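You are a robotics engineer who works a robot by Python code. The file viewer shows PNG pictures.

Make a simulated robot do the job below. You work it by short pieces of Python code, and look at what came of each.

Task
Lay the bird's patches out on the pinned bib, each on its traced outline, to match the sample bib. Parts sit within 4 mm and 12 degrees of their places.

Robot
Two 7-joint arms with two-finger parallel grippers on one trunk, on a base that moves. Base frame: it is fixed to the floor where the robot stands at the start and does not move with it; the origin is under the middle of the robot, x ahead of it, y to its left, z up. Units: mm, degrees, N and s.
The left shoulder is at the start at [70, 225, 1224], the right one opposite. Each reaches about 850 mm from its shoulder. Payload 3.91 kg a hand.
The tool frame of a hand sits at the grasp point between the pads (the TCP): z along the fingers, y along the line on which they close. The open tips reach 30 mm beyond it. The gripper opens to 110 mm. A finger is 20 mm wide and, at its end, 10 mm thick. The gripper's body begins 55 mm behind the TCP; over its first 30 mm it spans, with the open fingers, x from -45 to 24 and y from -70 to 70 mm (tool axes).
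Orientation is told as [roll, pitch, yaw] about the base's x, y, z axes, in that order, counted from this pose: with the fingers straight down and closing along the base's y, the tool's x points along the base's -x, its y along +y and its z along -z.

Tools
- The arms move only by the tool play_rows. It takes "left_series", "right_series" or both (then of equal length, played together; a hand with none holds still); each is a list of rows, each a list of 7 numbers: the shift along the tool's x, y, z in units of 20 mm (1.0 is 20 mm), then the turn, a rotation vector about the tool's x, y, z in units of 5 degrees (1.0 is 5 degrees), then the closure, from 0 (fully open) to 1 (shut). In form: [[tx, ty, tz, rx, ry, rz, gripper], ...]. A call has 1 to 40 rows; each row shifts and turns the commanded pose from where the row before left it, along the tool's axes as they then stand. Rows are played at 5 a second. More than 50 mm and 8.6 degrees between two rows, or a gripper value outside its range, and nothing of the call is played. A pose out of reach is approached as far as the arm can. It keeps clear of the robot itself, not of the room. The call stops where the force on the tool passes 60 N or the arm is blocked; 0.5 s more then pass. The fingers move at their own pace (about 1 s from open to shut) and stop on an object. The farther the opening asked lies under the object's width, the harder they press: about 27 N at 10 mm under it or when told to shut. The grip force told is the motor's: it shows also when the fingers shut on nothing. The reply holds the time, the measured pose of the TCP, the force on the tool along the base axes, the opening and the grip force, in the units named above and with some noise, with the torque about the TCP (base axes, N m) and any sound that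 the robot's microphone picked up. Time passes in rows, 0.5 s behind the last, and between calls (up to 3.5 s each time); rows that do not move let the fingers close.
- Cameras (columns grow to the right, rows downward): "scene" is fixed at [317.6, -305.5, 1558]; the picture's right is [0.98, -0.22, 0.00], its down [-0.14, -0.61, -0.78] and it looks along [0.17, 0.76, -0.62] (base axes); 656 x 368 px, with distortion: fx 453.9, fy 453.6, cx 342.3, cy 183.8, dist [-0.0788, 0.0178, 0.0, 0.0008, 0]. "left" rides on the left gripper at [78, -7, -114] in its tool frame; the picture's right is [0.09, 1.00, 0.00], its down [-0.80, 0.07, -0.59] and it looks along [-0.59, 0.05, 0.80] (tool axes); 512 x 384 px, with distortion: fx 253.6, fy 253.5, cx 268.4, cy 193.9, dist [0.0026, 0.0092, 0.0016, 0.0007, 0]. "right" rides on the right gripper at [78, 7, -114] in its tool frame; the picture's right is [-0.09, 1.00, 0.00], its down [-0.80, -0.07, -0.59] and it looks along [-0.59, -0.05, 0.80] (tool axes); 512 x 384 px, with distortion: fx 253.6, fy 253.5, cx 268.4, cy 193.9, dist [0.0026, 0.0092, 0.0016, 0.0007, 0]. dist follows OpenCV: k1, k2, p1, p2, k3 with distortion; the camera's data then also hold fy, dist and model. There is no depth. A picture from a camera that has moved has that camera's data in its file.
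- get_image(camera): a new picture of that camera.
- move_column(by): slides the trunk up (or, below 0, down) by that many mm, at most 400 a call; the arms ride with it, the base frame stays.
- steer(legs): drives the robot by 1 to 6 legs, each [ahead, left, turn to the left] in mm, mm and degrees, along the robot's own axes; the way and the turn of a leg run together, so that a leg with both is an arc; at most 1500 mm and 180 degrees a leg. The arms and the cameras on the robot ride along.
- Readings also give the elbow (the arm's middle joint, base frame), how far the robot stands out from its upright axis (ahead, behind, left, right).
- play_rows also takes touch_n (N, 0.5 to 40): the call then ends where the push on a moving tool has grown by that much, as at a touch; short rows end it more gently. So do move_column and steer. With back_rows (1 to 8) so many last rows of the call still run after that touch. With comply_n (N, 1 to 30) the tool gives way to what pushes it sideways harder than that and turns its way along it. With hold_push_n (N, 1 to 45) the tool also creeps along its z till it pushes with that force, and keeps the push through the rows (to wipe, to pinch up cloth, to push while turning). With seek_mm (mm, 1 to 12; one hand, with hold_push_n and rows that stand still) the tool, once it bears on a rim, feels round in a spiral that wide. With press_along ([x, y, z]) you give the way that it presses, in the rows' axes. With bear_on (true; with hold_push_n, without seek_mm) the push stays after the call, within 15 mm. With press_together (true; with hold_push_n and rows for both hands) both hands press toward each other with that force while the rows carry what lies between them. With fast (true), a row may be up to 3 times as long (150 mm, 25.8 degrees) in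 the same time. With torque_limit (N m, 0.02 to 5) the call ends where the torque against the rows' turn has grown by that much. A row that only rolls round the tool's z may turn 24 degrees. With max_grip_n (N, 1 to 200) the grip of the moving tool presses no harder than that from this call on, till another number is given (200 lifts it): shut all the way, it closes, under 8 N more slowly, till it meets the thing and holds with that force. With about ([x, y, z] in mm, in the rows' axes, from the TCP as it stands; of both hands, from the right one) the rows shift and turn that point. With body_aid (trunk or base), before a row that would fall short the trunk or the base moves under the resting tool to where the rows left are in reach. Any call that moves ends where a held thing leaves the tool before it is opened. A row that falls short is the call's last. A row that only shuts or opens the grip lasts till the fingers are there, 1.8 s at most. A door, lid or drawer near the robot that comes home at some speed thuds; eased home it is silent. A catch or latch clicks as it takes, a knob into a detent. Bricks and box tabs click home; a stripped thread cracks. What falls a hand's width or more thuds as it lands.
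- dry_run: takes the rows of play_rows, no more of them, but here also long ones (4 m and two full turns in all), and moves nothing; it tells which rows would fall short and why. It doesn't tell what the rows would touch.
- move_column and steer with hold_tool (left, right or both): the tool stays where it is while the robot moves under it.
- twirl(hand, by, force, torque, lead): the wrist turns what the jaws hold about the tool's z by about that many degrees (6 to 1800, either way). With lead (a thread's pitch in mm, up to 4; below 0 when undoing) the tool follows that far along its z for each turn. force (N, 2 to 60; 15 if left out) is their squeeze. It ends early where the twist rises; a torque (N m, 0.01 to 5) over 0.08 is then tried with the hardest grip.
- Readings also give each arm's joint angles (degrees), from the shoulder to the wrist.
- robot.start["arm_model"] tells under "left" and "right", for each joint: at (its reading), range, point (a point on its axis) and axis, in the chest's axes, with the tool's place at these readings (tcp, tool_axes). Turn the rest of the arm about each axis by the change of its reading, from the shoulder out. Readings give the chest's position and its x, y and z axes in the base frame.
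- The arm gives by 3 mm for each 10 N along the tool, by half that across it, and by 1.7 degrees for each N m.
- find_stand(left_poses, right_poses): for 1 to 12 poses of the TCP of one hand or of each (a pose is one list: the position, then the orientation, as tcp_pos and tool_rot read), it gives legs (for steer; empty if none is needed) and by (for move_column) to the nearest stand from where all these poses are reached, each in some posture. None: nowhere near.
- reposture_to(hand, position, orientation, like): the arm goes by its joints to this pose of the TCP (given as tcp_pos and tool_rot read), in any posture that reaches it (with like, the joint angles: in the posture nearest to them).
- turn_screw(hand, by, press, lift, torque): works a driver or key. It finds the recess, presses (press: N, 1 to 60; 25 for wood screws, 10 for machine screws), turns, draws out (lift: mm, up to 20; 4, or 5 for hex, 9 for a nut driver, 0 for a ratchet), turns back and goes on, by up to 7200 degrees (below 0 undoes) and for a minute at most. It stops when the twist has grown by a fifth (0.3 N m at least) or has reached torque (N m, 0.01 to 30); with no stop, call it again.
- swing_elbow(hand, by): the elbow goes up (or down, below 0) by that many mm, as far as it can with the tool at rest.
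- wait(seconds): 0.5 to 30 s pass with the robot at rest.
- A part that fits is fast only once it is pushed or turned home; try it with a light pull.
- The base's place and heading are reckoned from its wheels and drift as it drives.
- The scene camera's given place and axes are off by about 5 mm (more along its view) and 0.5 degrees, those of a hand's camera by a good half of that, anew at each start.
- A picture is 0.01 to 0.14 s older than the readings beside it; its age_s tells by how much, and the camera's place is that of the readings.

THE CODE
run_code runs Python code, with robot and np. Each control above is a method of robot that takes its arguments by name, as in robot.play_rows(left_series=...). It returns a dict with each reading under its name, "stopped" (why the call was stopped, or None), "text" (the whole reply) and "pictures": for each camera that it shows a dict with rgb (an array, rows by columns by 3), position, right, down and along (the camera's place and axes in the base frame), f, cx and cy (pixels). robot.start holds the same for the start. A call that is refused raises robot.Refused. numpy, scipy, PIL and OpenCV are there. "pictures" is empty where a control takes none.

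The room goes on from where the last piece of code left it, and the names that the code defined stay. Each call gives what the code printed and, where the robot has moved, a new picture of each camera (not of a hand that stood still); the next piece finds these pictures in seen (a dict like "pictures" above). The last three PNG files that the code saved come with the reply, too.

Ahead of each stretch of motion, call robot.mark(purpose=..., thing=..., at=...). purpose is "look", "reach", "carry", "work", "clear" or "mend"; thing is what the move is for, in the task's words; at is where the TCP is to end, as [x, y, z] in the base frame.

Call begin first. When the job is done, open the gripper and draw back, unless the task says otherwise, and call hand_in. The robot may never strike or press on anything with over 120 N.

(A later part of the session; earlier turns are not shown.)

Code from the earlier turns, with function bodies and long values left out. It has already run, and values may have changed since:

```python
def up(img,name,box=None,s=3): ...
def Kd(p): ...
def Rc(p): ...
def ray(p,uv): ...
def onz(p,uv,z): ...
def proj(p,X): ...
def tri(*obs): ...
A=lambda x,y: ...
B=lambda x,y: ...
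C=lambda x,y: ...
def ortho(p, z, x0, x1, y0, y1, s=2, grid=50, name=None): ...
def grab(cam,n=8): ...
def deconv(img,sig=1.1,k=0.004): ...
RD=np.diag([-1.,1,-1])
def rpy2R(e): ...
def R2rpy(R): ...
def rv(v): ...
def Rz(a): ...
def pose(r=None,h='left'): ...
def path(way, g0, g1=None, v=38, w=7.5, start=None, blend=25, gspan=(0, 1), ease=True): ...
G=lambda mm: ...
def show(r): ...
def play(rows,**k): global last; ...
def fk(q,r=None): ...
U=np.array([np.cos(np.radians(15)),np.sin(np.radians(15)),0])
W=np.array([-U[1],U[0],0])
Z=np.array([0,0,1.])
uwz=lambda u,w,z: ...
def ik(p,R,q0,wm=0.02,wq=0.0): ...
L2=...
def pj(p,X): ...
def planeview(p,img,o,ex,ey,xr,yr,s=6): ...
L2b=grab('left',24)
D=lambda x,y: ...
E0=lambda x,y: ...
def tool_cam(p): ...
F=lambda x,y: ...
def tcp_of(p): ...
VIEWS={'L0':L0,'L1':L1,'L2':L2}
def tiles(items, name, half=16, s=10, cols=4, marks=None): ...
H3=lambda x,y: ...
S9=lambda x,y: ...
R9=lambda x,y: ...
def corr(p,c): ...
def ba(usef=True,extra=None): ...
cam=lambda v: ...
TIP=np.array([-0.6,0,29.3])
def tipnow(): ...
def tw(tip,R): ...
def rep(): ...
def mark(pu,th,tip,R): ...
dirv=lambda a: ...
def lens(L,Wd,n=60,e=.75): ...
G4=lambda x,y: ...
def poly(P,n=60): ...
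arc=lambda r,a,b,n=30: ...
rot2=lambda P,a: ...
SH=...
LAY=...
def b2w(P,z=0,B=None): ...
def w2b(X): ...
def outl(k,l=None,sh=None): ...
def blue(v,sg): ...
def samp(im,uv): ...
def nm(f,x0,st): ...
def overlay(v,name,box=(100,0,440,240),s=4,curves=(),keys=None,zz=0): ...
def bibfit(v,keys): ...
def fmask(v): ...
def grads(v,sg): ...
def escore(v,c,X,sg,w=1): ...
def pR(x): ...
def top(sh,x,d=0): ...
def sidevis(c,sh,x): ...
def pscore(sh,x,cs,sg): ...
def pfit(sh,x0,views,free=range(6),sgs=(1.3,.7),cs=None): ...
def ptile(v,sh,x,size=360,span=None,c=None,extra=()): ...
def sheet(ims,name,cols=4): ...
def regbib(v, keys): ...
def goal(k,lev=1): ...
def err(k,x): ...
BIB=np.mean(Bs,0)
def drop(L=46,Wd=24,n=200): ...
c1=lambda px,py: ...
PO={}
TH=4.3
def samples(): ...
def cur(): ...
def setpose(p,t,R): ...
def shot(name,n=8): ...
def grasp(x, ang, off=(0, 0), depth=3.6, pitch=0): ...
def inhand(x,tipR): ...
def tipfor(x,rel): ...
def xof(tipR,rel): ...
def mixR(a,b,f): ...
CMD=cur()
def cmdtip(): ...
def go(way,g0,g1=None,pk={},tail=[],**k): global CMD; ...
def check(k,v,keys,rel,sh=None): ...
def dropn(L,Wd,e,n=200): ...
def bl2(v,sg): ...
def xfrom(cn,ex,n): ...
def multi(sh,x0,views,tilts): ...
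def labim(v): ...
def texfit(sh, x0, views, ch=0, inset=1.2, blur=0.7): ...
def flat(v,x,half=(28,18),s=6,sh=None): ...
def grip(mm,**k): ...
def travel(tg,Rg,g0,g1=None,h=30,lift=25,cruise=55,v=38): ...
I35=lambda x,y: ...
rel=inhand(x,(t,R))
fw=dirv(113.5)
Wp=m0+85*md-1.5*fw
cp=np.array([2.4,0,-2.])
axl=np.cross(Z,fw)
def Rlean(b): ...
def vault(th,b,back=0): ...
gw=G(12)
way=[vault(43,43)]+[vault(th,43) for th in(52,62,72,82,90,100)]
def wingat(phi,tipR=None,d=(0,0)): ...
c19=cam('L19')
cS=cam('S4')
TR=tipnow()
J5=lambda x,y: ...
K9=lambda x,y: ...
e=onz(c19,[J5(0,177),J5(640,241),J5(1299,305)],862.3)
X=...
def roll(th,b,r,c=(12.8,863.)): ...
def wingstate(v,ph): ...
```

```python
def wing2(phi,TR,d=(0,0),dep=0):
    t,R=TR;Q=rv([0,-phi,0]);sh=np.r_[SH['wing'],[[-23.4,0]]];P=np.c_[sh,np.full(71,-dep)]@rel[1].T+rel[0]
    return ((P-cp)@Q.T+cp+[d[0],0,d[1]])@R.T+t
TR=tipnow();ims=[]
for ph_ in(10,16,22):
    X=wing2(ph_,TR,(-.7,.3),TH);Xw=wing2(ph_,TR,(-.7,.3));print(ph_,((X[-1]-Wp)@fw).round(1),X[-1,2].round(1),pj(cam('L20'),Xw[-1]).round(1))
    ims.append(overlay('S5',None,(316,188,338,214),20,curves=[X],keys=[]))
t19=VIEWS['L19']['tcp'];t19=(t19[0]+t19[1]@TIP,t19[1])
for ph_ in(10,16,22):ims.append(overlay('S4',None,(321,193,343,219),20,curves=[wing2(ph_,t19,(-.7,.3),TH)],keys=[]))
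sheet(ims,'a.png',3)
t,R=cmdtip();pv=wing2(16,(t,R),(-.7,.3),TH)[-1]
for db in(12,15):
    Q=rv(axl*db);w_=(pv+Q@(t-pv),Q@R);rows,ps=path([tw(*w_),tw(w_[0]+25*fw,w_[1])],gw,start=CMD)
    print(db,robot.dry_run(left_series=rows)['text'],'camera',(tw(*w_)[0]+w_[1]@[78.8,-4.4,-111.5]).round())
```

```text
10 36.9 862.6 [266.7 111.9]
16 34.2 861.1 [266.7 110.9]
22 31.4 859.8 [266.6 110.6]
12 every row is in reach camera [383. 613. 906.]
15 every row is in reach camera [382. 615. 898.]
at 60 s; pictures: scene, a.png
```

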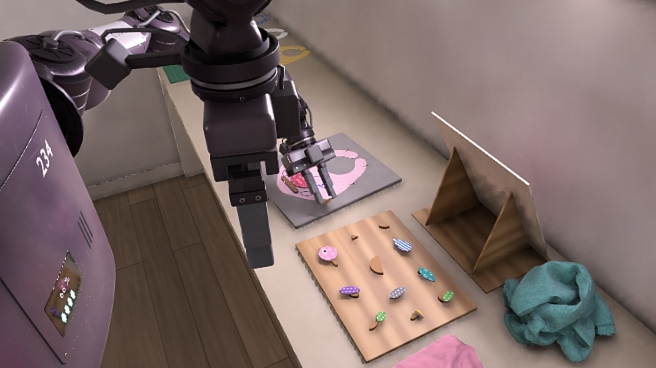

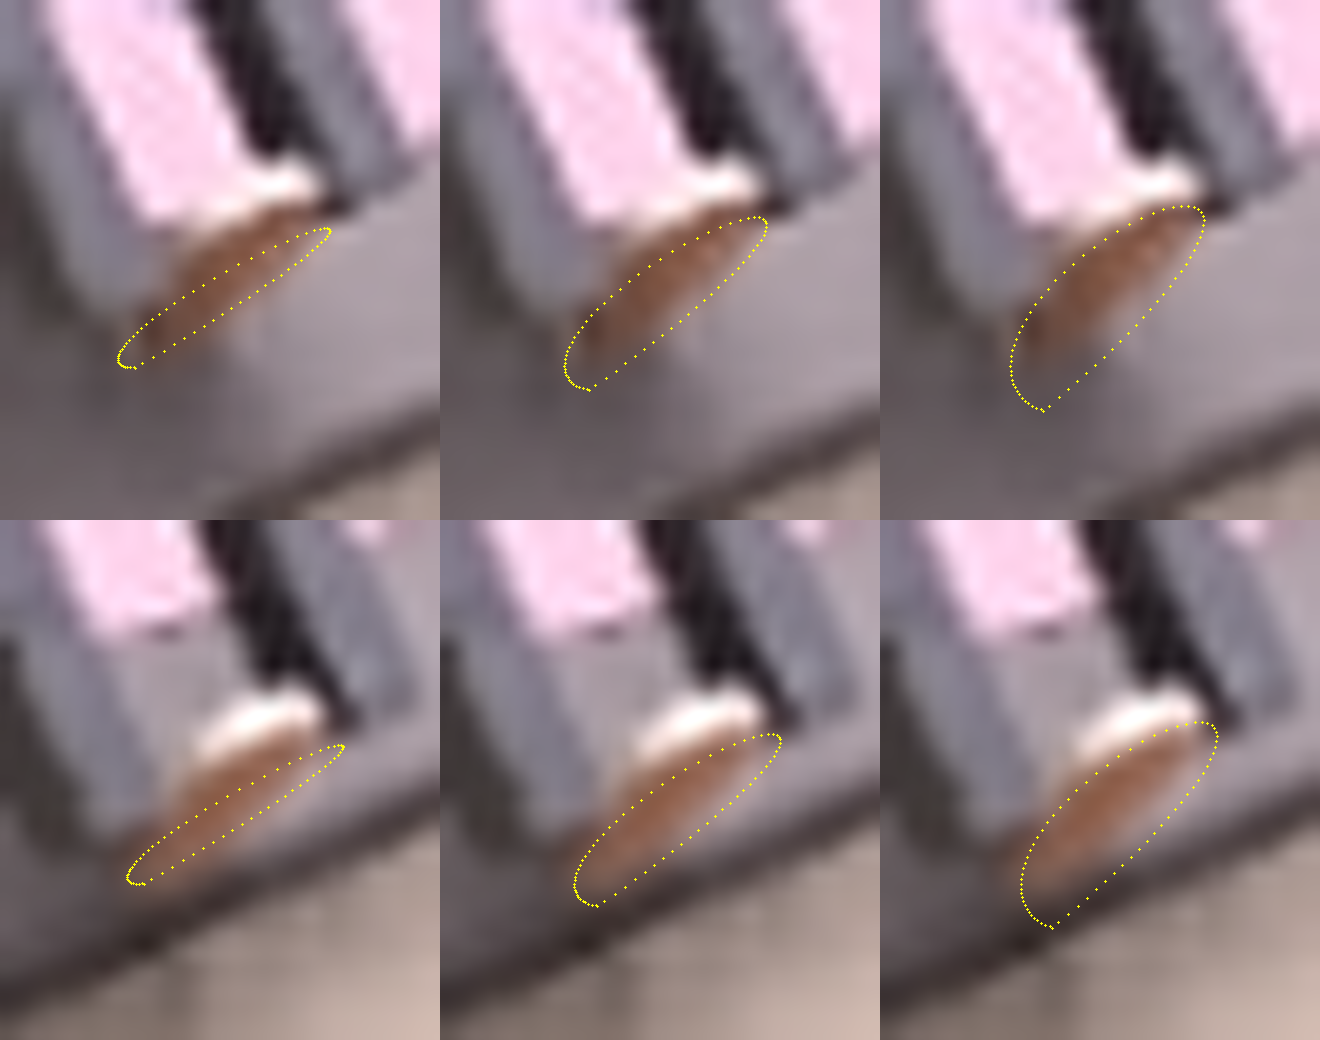

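```python
play([[0,0,0,0,0,0,gw]]*3,max_grip_n=1.5);rep()
```

```text
None {'tcp_pos': [443.9, 478.9, 909.7], 'tool_rot': [0.3, -43.6, -67.1], 'contact_force': [0.6, -1.9, 3.6], 'mean force': [0.92, -2.21, 2.94], 'moment': [-0.13, -0.03, 0.01], 'grip_width': 23.0, 'finger_force': 2.5, 'joint angles': [60.9, 76.5, -97.7, 65.9, -37.2, 48.8, 23.9], 'elbow': [145.9, 512.5, 1284.0]} t 60.4
  > left joints allow a turn about the tool's z of: [220.0, -180.0]
tip [452.55 460.76 888.31] [  0.4  -43.55 -67.11]
at 60 s; pictures: scene
```

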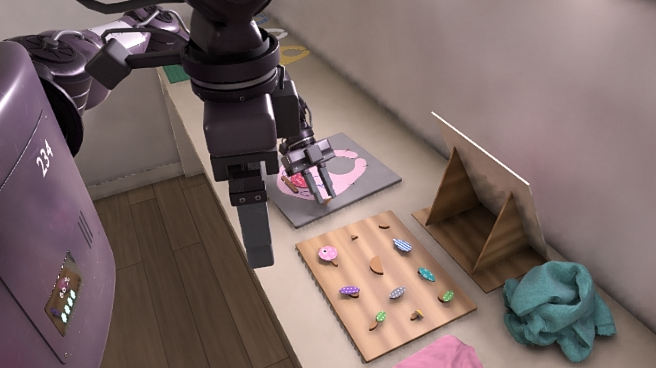

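```python
c_a,c_b=(35.3,862.5),(39.6,862.5)
way=[roll(75,55,28.0,c_a),roll(85,55,27.9,c_a),roll(94,55,27.9,c_a),roll(96,55,27.8,c_b),roll(108,55,27.7,c_b)]
go(way,gw,v=2.8,w=3,blend=2,pk=dict(touch_n=7.))
shot('L21');VIEWS['S6']=grab('scene',4);TR=tipnow()
overlay('L21','a.png',(170,70,370,220),6,curves=[wing2(55,TR,(-1.5,0))],keys=[]);overlay('S6','b.png',(270,150,400,250),9,curves=[wing2(55,TR,(-1.5,0),TH)],keys=[]);
```

```text
None {'tcp_pos': [434.1, 506.5, 905.8], 'tool_rot': [0.1, -55.2, -66.6], 'contact_force': [-0.9, -0.3, 2.4], 'moment': [-0.04, -0.03, 0.01], 'grip_width': 23.0, 'finger_force': 3.1, 'joint angles': [52.1, 72.2, -95.7, 51.7, -27.8, 68.7, 24.8], 'elbow': [157.9, 506.1, 1257.2]} t 63.5
  > left joints allow a turn about the tool's z of: [290.0, -190.0]
tip [443.49 484.53 890.28] [ -0.   -55.23 -66.64]
off command [ 0.36 -0.36  0.61] [-0.21 -0.09 -0.15] 14 rows
at 64 s; pictures: scene, left, a.png, b.png
```

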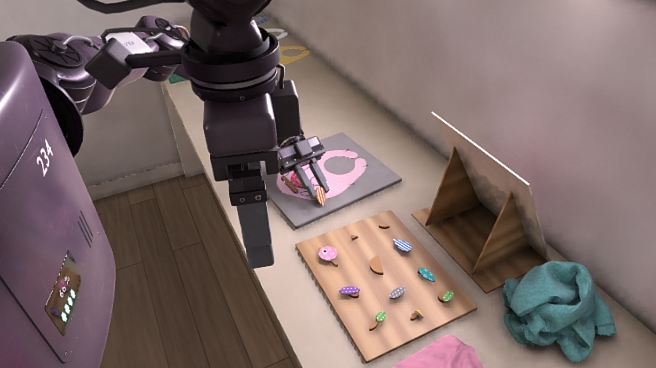

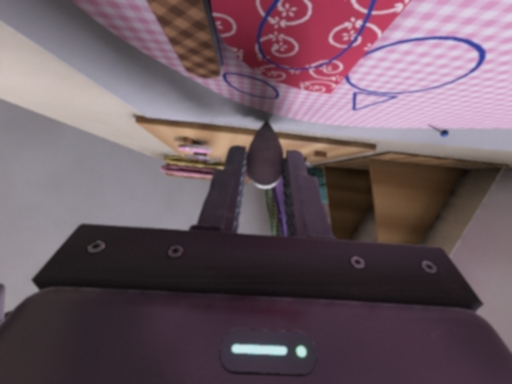

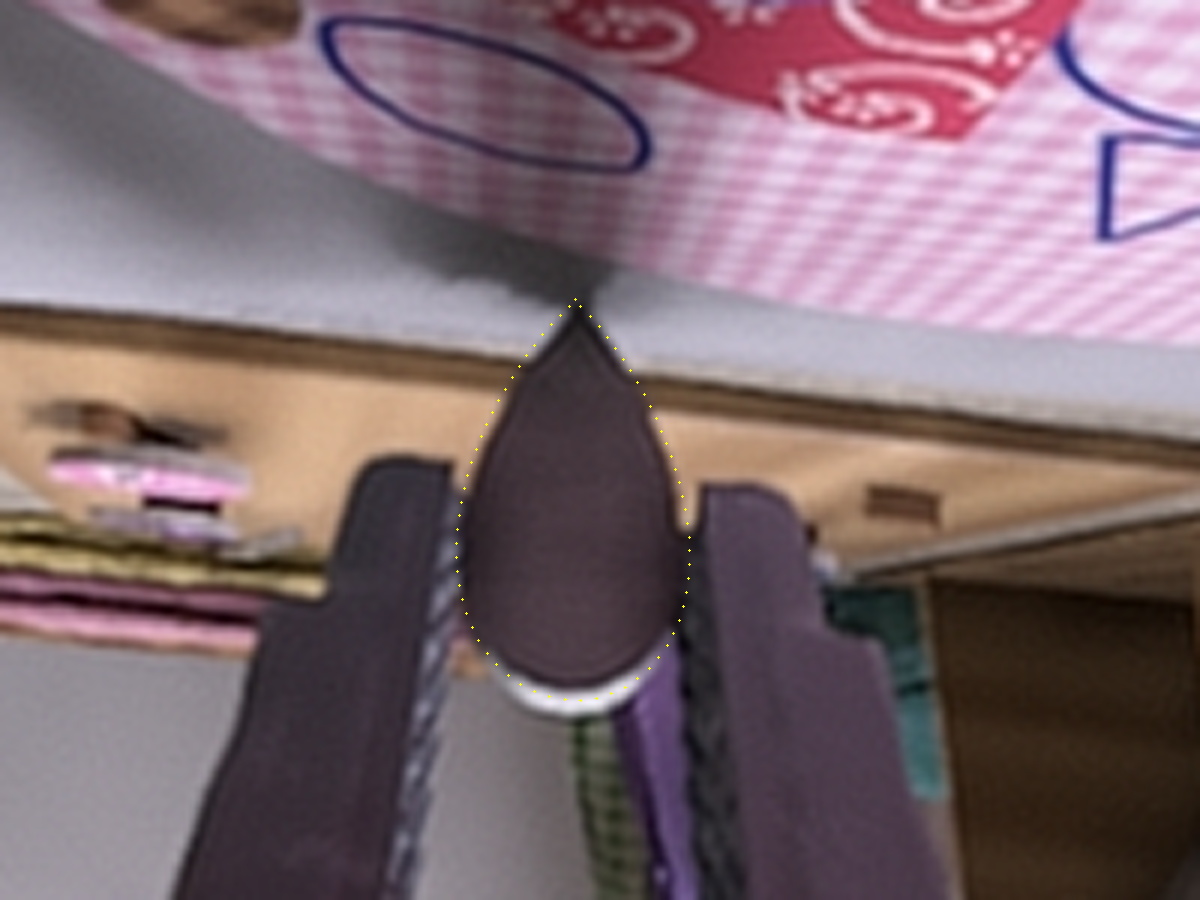

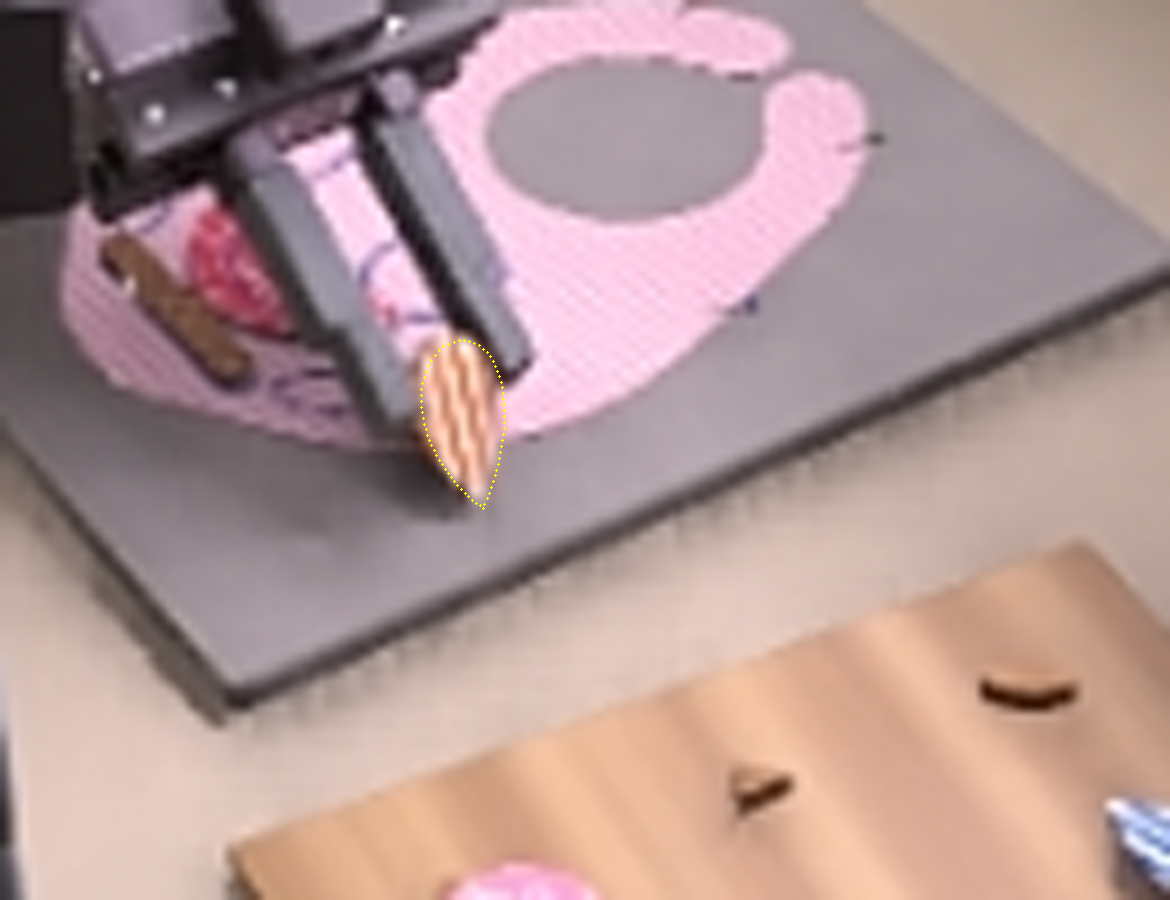

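```python
way=[roll(119,52,27.7,c_b),roll(131,46,27.8,c_b),roll(142,35,28,c_b),roll(152,20,28.2,c_b),roll(162,4,28.3,c_b),roll(167,0,28.4,c_b),roll(171.3,0,28.4,c_b)]
mark('mend','wing patch',*way[-1])
go(way,gw,v=3.5,w=4,blend=2,pk=dict(touch_n=7.))
shot('L22');VIEWS['S7']=grab('scene',4);TR=tipnow()
overlay('L22','a.png',(130,0,430,240),4.5,curves=[wing2(180,TR,(-1.5,0),TH)],keys=[]);overlay('S7','b.png',(270,150,400,250),9,curves=[wing2(180,TR,(-1.5,0),TH)],keys=[]);
```

```text
None {'tcp_pos': [434.4, 503.2, 893.2], 'tool_rot': [0.0, -0.5, -66.9], 'contact_force': [0.4, 0.8, 0.9], 'moment': [-0.04, -0.03, 0.03], 'grip_width': 23.1, 'finger_force': 2.7, 'joint angles': [80.5, 71.0, -111.5, 77.1, -59.1, 3.7, 30.9], 'elbow': [182.5, 505.0, 1302.5]} t 67.4
  > left joints allow a turn about the tool's z of: [210.0, -140.0]
tip [435.04 502.38 864.  ] [ -0.    -0.54 -66.85]
off command [-0.06 -0.97 -0.79] [-0.5  -0.21 -0.35] 17 rows
at 67 s; pictures: scene, left, a.png, b.png
```

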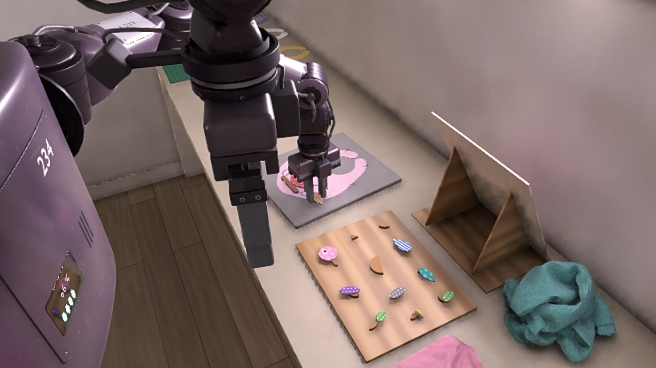

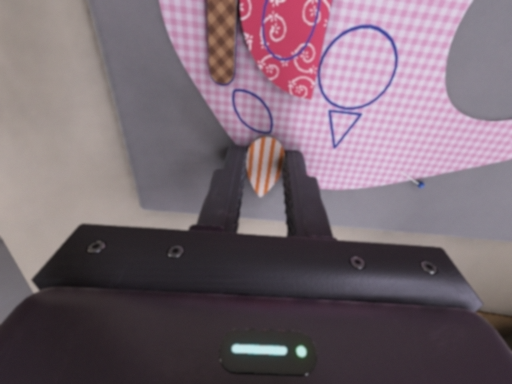

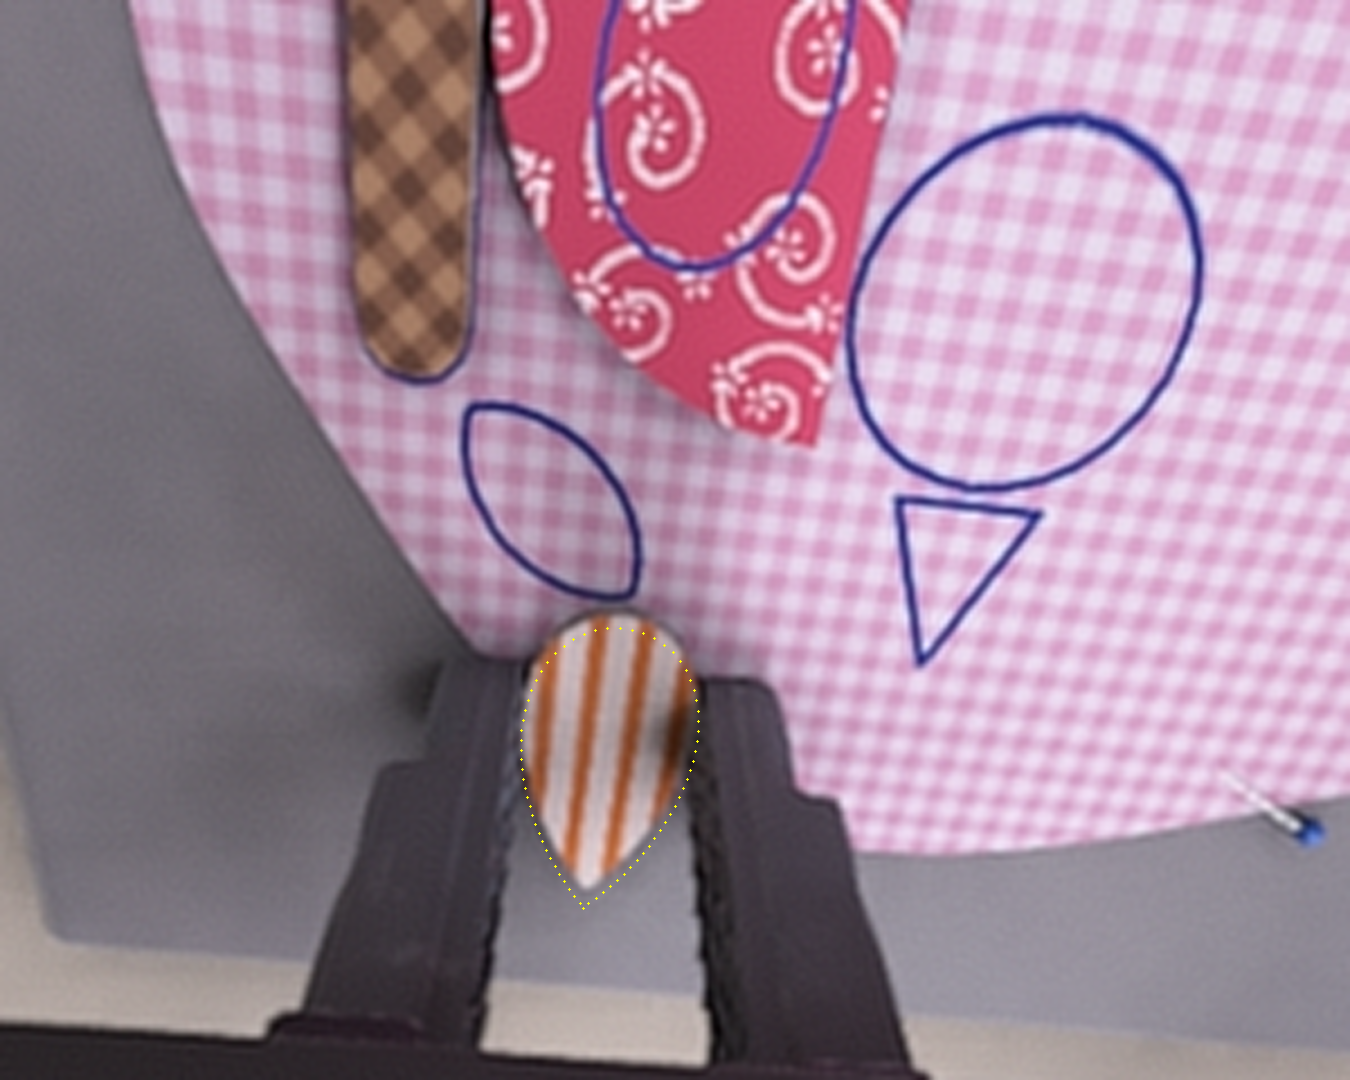

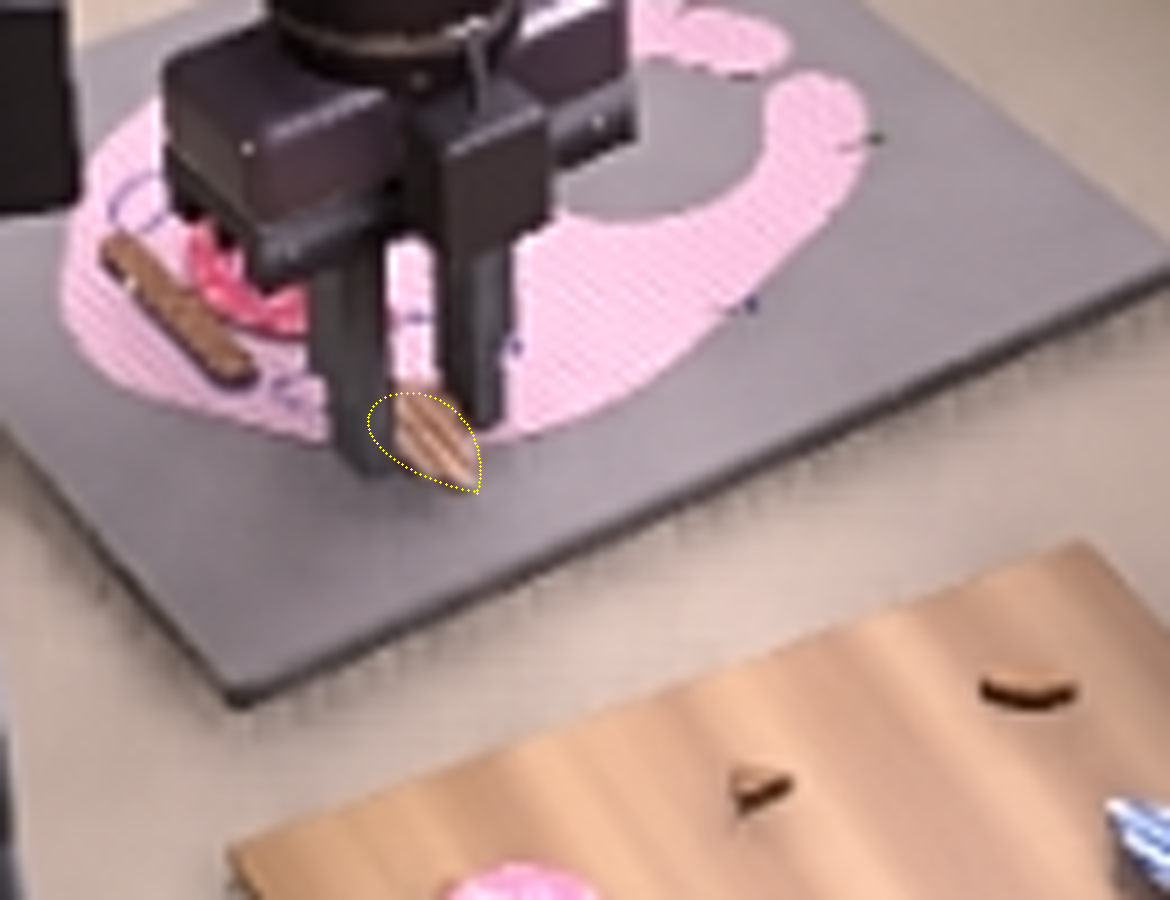

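```python
BIB0=BIB.copy();BIB=BIB+[-4.3,11.0,0,-1.7]
BIB=bibfit('L22',['head','beak','leafR']);print(BIB.round(2),(BIB-BIB0).round(1));c22=cam('L22')
for k in('body','branch'):print(k,err(k,pfit(SH[k],goal(k),['L22'],free=[0,1,5])))
t,R=tipnow();x0=np.r_[(t+R@[-3,0,0])[:2],868.3,0,0,111]
x=pfit(SH['wing'],x0,['L22'],free=[0,1,5]);x6=pfit(SH['wing'],x,['L22','S7']);print(x.round(1),x6.round(1))
relw=inhand(x,(t,R));print(relw[0].round(1))
sheet([ptile('L22',SH['wing'],x,450),ptile('L22',SH['wing'],x6,450),ptile('S7',SH['wing'],x,450)],'a.png',3)
overlay('L22','b.png',(130,0,430,240),4.5,keys=['head','beak','leafR'])
tp,Rp=tipfor(goal('wing',2),relw);t,R=cmdtip();y0=R2rpy(R)[2];y1=R2rpy(Rp)[2]-360;print(tp,y0,y1)
Rp=Rz(y1)@RD
wayw=[(t+22*Z,Rz(y0-8)@RD),(t*.5+tp*.5+32*Z,Rz((y0+y1)/2)@RD),(tp+20*Z,Rp)]
print(robot.dry_run(left_series=path([tw(*w_) for w_ in wayw+[(tp,Rp)]],gw,start=CMD,w=8.4)[0])['text'])
```

```text
[423.75 586.   864.12 -68.82] [-2.8 11.9  0.2 -2. ]
body [ 0.06 -0.81  4.3   1.66]
branch [-0.26  0.43  4.3  -1.28]
[437.2 500.6 868.3   0.    0.  103.5] [438.3 500.2 869.2  -2.8  25.  103.9]
[-2.5  1.2 -4.3]
[410.65848725 579.17588337 868.42701684] -66.5 -246.93296987804231
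every row is in reach
at 67 s; pictures: scene, a.png, b.png
```

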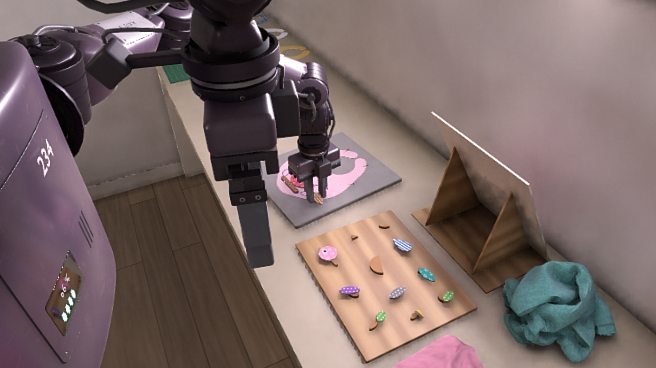

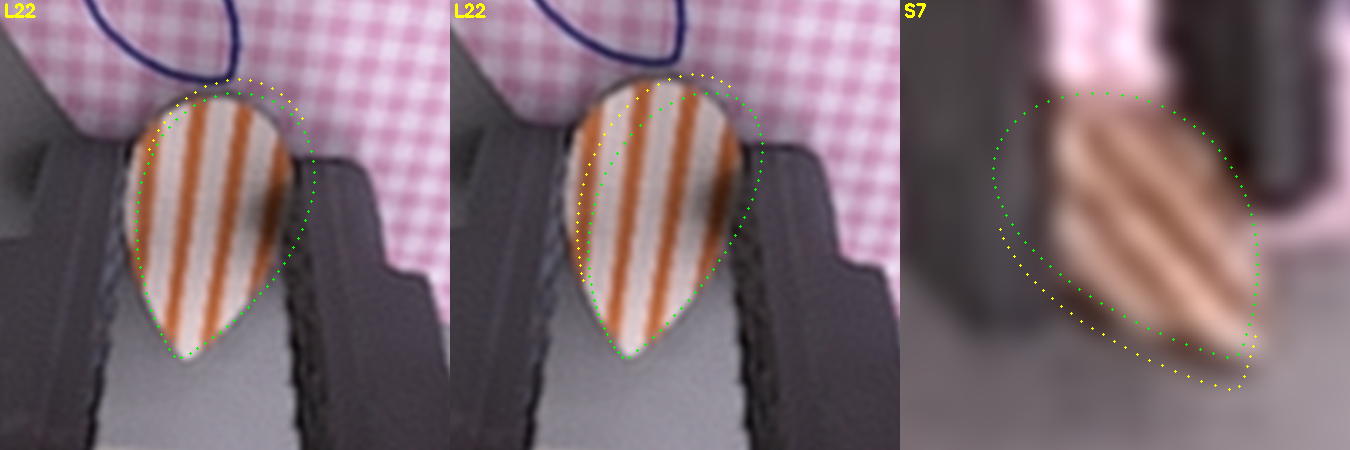

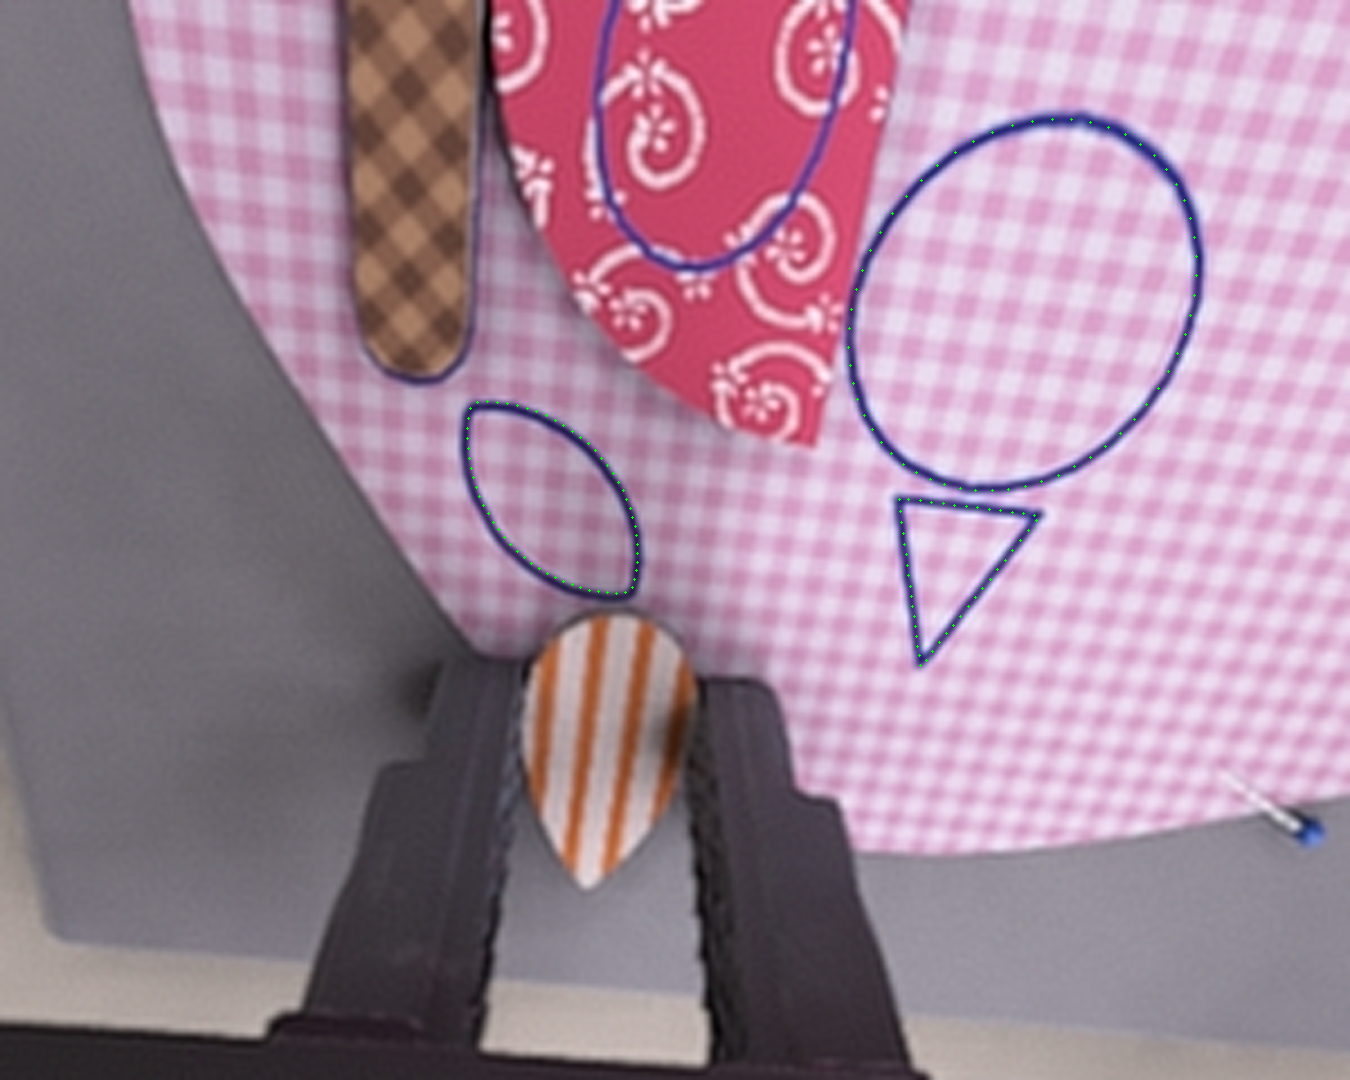

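```python
M45=lambda x,y:(130+(x+.5)/4.5-.5,(y+.5)/4.5-.5)
a=onz(c22,M45(585,893),867.6)[0];b=onz(c22,M45(623,612),868.5)[0];print(np.linalg.norm(a-b))
x=np.r_[((a+b)/2)[:2],868.2,0,0,np.degrees(np.arctan2(*(b-a)[1::-1]))];print(x.round(1))
relw=inhand(x,tipnow());relw=(relw[0],relw[1]);print(relw[0].round(1))
bx,by=dirv(BIB[3]),dirv(BIB[3]+90)
tp,Rp=tipfor(goal('wing',2),relw);t,R=cmdtip();y1=R2rpy(Rp)[2]-360;Rp=Rz(y1)@RD;print(tp,y1)
wayw=[(t+22*Z,Rz(y0-8)@RD),(t*.5+tp*.5+32*Z,Rz((y0+y1)/2)@RD),(tp+16*Z,Rp)]
d=robot.dry_run(left_series=path([tw(*w_) for w_ in wayw+[(tp,Rp)]],gw,start=CMD,w=8.4)[0])['text'];print(d)
if 'every row' in d:
    mark('carry','wing patch',tp,Rp)
    go(wayw,gw,w=8.4,tail=[((tp+8*Z,Rp),2.)],pk=dict(max_grip_n=5))
    shot('L23');c,B_=regbib('L23',['head','beak','leafR','leafL','teal','purple'])
    xbd=pfit(SH['body'],goal('body'),['L23'],free=[0,1,5],cs={'L23':c});print('body',err('body',xbd))
    xp=xof(tipnow(),relw);overlay('L23','a.png',(130,20,430,240),4.5,curves=[top(SH['wing'],xp)],keys=['head','beak','leafR','leafL','teal','purple'])
    xp[:3]-=(B_-BIB)[:3];print('wing',err('wing',xp))
```

```text
46.50203544661102
[436.  499.2 868.2   0.    0.  111. ]
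[-3.4 -0.4 -4.2]
[409.05559246 577.63322963 868.52701684] -254.4645197439201
every row is in reach
None {'tcp_pos': [409.0, 576.5, 904.2], 'tool_rot': [-0.3, 0.4, 105.4], 'contact_force': [-0.1, 1.0, 0.1], 'moment': [0.03, -0.04, -0.02], 'grip_width': 22.8, 'finger_force': 5.0, 'joint angles': [92.7, 74.4, -127.9, 71.1, -55.8, 11.7, -164.6], 'elbow': [168.9, 511.1, 1323.1]} t 73.8
  > left joints allow a turn about the tool's z of: [10.0, -340.0]
tip [408.77 577.85 875.39] [ -0.29   0.41 105.44]
off command [-0.28  0.21 -1.13] [-0.32 -0.39 -0.1 ] 29 rows
L23 bib shift [-0.98  0.14  0.06  0.61]
body [ 0.6  -0.01  4.3   0.28]
wing [ 0.11  0.67 15.35 -0.1 ]
at 74 s; pictures: scene, left, a.png
```

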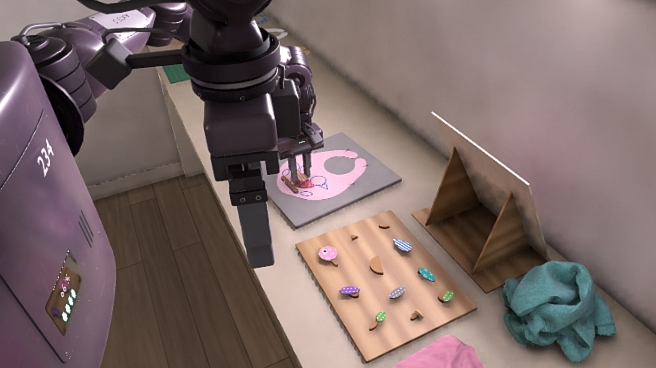

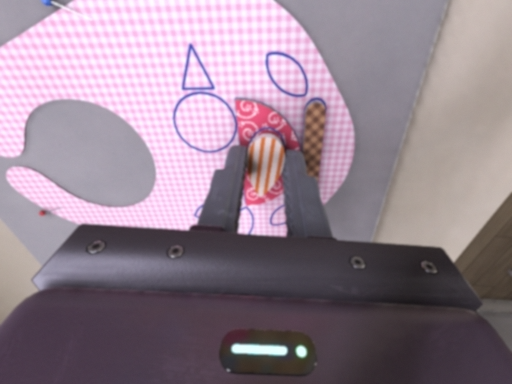

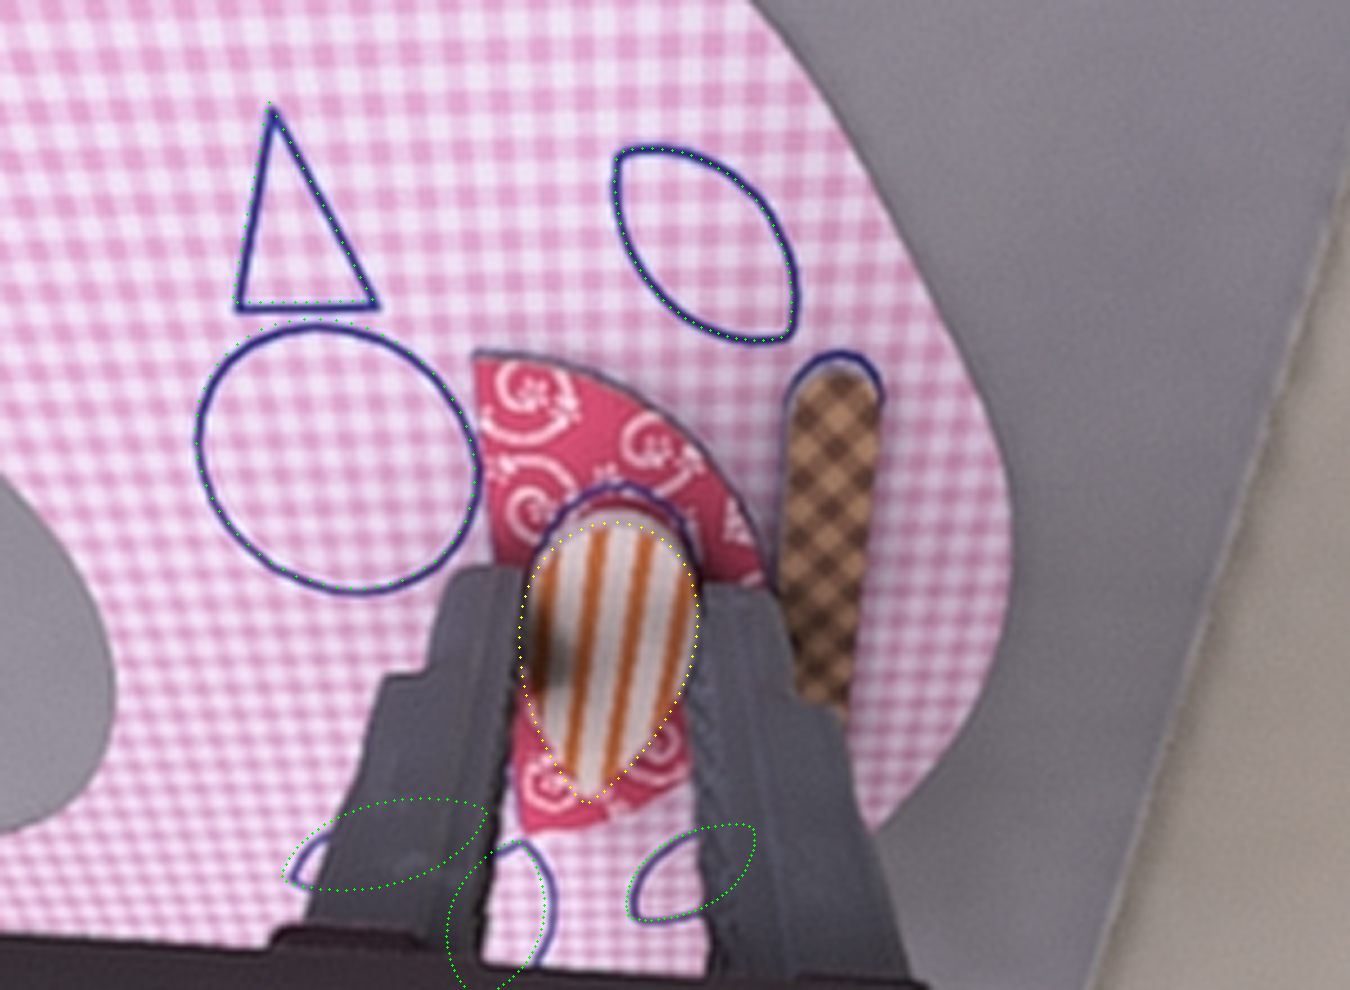

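```python
BIB=(BIB+B_)/2;BIB[3]=-68.35;bx,by=dirv(BIB[3]),dirv(BIB[3]+90)
t,R=cmdtip();go([(t-6.0*Z+.3*bx-.4*by,R)],gw,v=1.8,pk=dict(touch_n=2.))
FREE=['head','beak','leafR','leafL','teal','purple']
shot('L24',5);c,B_=regbib('L24',FREE);xp=xof(tipnow(),relw);xp[:3]-=(B_-BIB)[:3];print('wing',err('wing',xp))
# head: centre and eye from the close views
xh=pfit(SH['head'],PO['head'],['L1','L3','L15','L16','L17'],free=[0,1,2]);print(xh.round(1))
for v,uv in(('L16',I35(127,491)),('L1',D(484,188)),('L3',H3(790,592))):
    x=pfit(SH['head'],xh,[v],free=[0,1]);e=onz(cam(v),uv,xh[2])[0]-x[:3];print(v,x[:2].round(1),np.linalg.norm(e).round(1),np.degrees(np.arctan2(e[1],e[0])).round(1))
f=onz(cam('L16'),[I35(97,451),I35(166,588),I35(190,488),I35(220,552)],xh[2]);print('flower rows',[np.degrees(np.arctan2(*(f[i]-f[i+1])[1::-1])).round(1) for i in(0,2)])
```

```text
None {'tcp_pos': [409.7, 576.6, 899.7], 'tool_rot': [0.0, 0.3, 105.5], 'contact_force': [0.3, -0.3, 0.4], 'moment': [0.01, 0.02, 0.02], 'grip_width': 22.8, 'finger_force': 4.6, 'joint angles': [91.6, 73.7, -127.9, 70.6, -54.9, 12.0, -164.0], 'elbow': [171.0, 510.8, 1320.4]} t 75.2
  > left joints allow a turn about the tool's z of: [10.0, -340.0]
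tip [409.15 577.35 870.01] [ -0.05   0.32 105.48]
off command [ 0.35  0.14 -0.51] [-0.29 -0.13 -0.05] 6 rows
L24 bib shift [-0.16  0.45  0.09  0.06]
wing [ 0.84  0.41  9.91 -0.52]
[424.8 320.7 870.3   0.    0.  102. ]
L16 [424.5 321. ] 8.1 134.4
L1 [424.9 320.4] 8.1 133.0
L3 [424.4 321.3] 7.7 133.7
flower rows [np.float64(103.2), np.float64(104.4)]
at 75 s; pictures: scene, left
```

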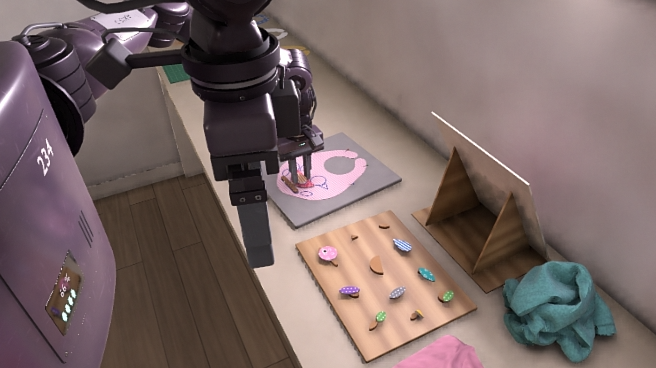

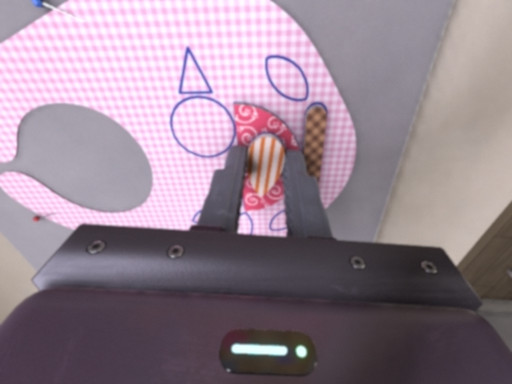

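```python
simg=deconv((L2['avg']+L2b['avg'])/2*1.5,1.05,0.002);eyv=-U*np.sin(np.radians(30))+Z*np.cos(np.radians(30));so=uwz(900,108,858)+np.cross(W,eyv)*6
def sflat(px,py,a):
    o_=so+(px/6-110)*W+(190-py/6)*eyv;a=np.radians(a);ex=np.cos(a)*W+np.sin(a)*eyv;ey_=-np.sin(a)*W+np.cos(a)*eyv
    return planeview(L2b,simg,o_,ex,ey_,(-26,26),(-14,14),8)
F_=lambda v,k:flat(v,PO[k],(26,14),8)
sheet([sflat(410,432,112),F_('L1','purple'),F_('L3','purple'),sflat(298,540,-15),F_('L1','teal'),F_('L11','teal'),sflat(366,746,134.5),F_('L11','leaf1'),F_('L3','leaf1'),sflat(972,752,45.5),F_('L1','leaf2'),F_('S0','leaf2')],'a.png',3)
```

```text
at 75 s; pictures: a.png
```

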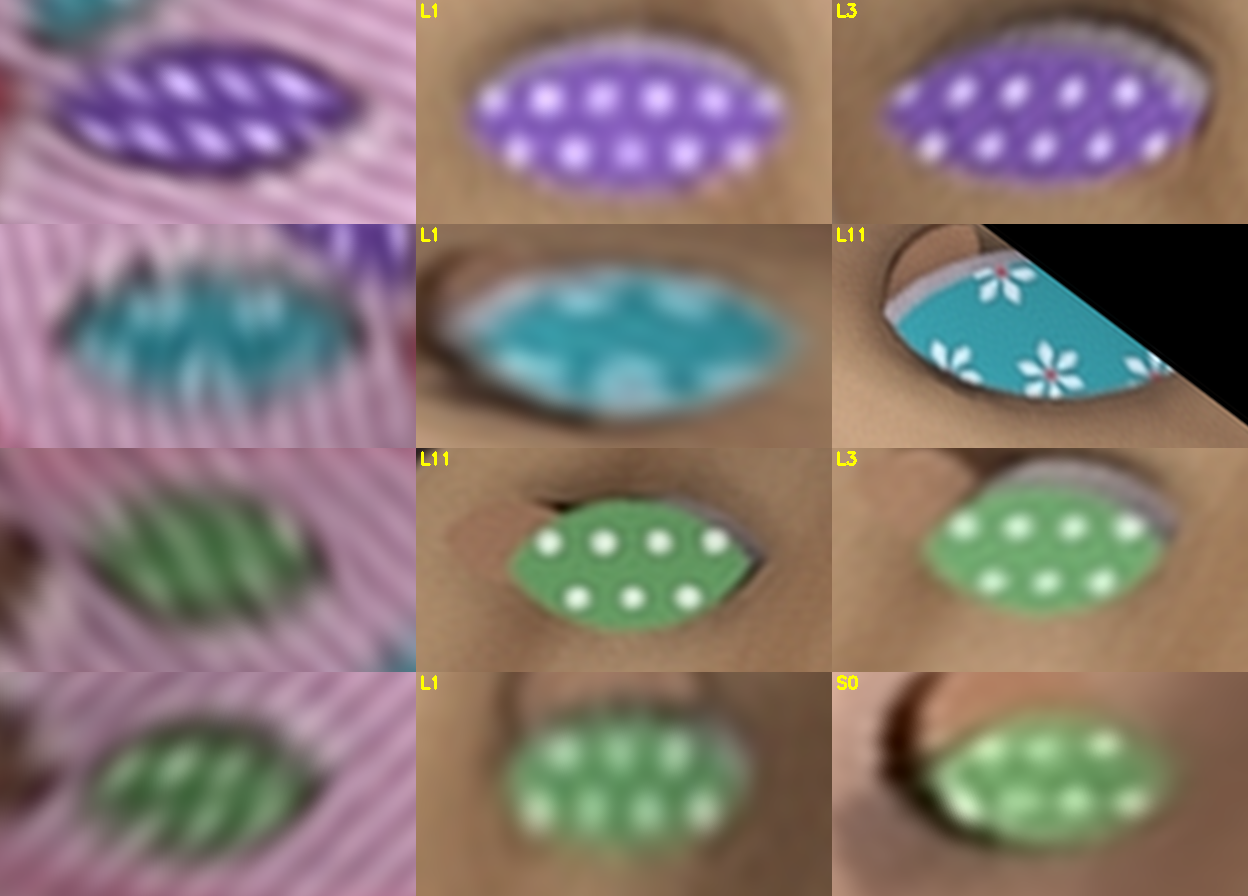

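```python
LAY['teal']=('tail',-62.5,5.2,-15);PO['leaf2'][5]=-143;PO['head']=np.array([424.6,320.9,870.3,0,0,103.7])
t,R=cmdtip();mark('clear','wing patch',t+25*Z,R);grip(31,max_grip_n=10)
shot('L25',5);overlay('L25','b.png',(180,80,350,230),6,curves=[top(SH['wing'],goal('wing',2))],keys=FREE)
tg,Rg=grasp(PO['head'],170,(0,0),3.2);print(R2rpy(Rg));mark('reach','head patch',tg,Rg)
travel(tg,Rg,G(31),G(50),h=22,cruise=60)
shot('L26');x=pfit(SH['head'],PO['head'],['L26'],free=[0,1]);print(x.round(1),pfit(SH['head'],PO['head'],['L26'],free=[0,1,2]).round(1))
overlay('L26','a.png',(0,0,512,245),3,curves=[top(SH['head'],x)],keys=[]);
```

```text
None {'tcp_pos': [409.6, 576.9, 899.2], 'tool_rot': [0.0, 0.3, 105.4], 'contact_force': [-0.2, 0.5, -0.2], 'mean force': [-0.02, 0.18, 0.3], 'moment': [0.04, 0.01, -0.02], 'grip_width': 30.7, 'finger_force': 0.1, 'joint angles': [91.4, 73.6, -127.9, 70.4, -54.8, 12.2, -164.1], 'elbow': [173.3, 505.5, 1320.3]} t 75.9
  > left joints allow a turn about the tool's z of: [10.0, -340.0]
[   0.     0.  -176.3]
None {'tcp_pos': [425.7, 318.7, 918.2], 'tool_rot': [0.3, 0.1, -176.3], 'contact_force': [0.2, -0.5, 0.9], 'moment': [0.01, 0.0, 0.04], 'grip_width': 49.6, 'finger_force': 0.0, 'joint angles': [88.3, 62.3, -116.1, 102.8, -62.7, -6.9, -47.4], 'elbow': [224.1, 480.9, 1316.6]} t 79.6
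  > left joints allow a turn about the tool's z of: [130.0, -220.0]
tip [424.59 319.84 889.08] [   0.27    0.11 -176.39]
off command [-0.01 -1.06 -0.02] [-0.26 -0.13 -0.09] 16 rows
[427.8 321.6 870.3   0.    0.  103.7] [428.8 321.7 872.3   0.    0.  103.7]
at 80 s; pictures: scene, left, b.png, a.png
```

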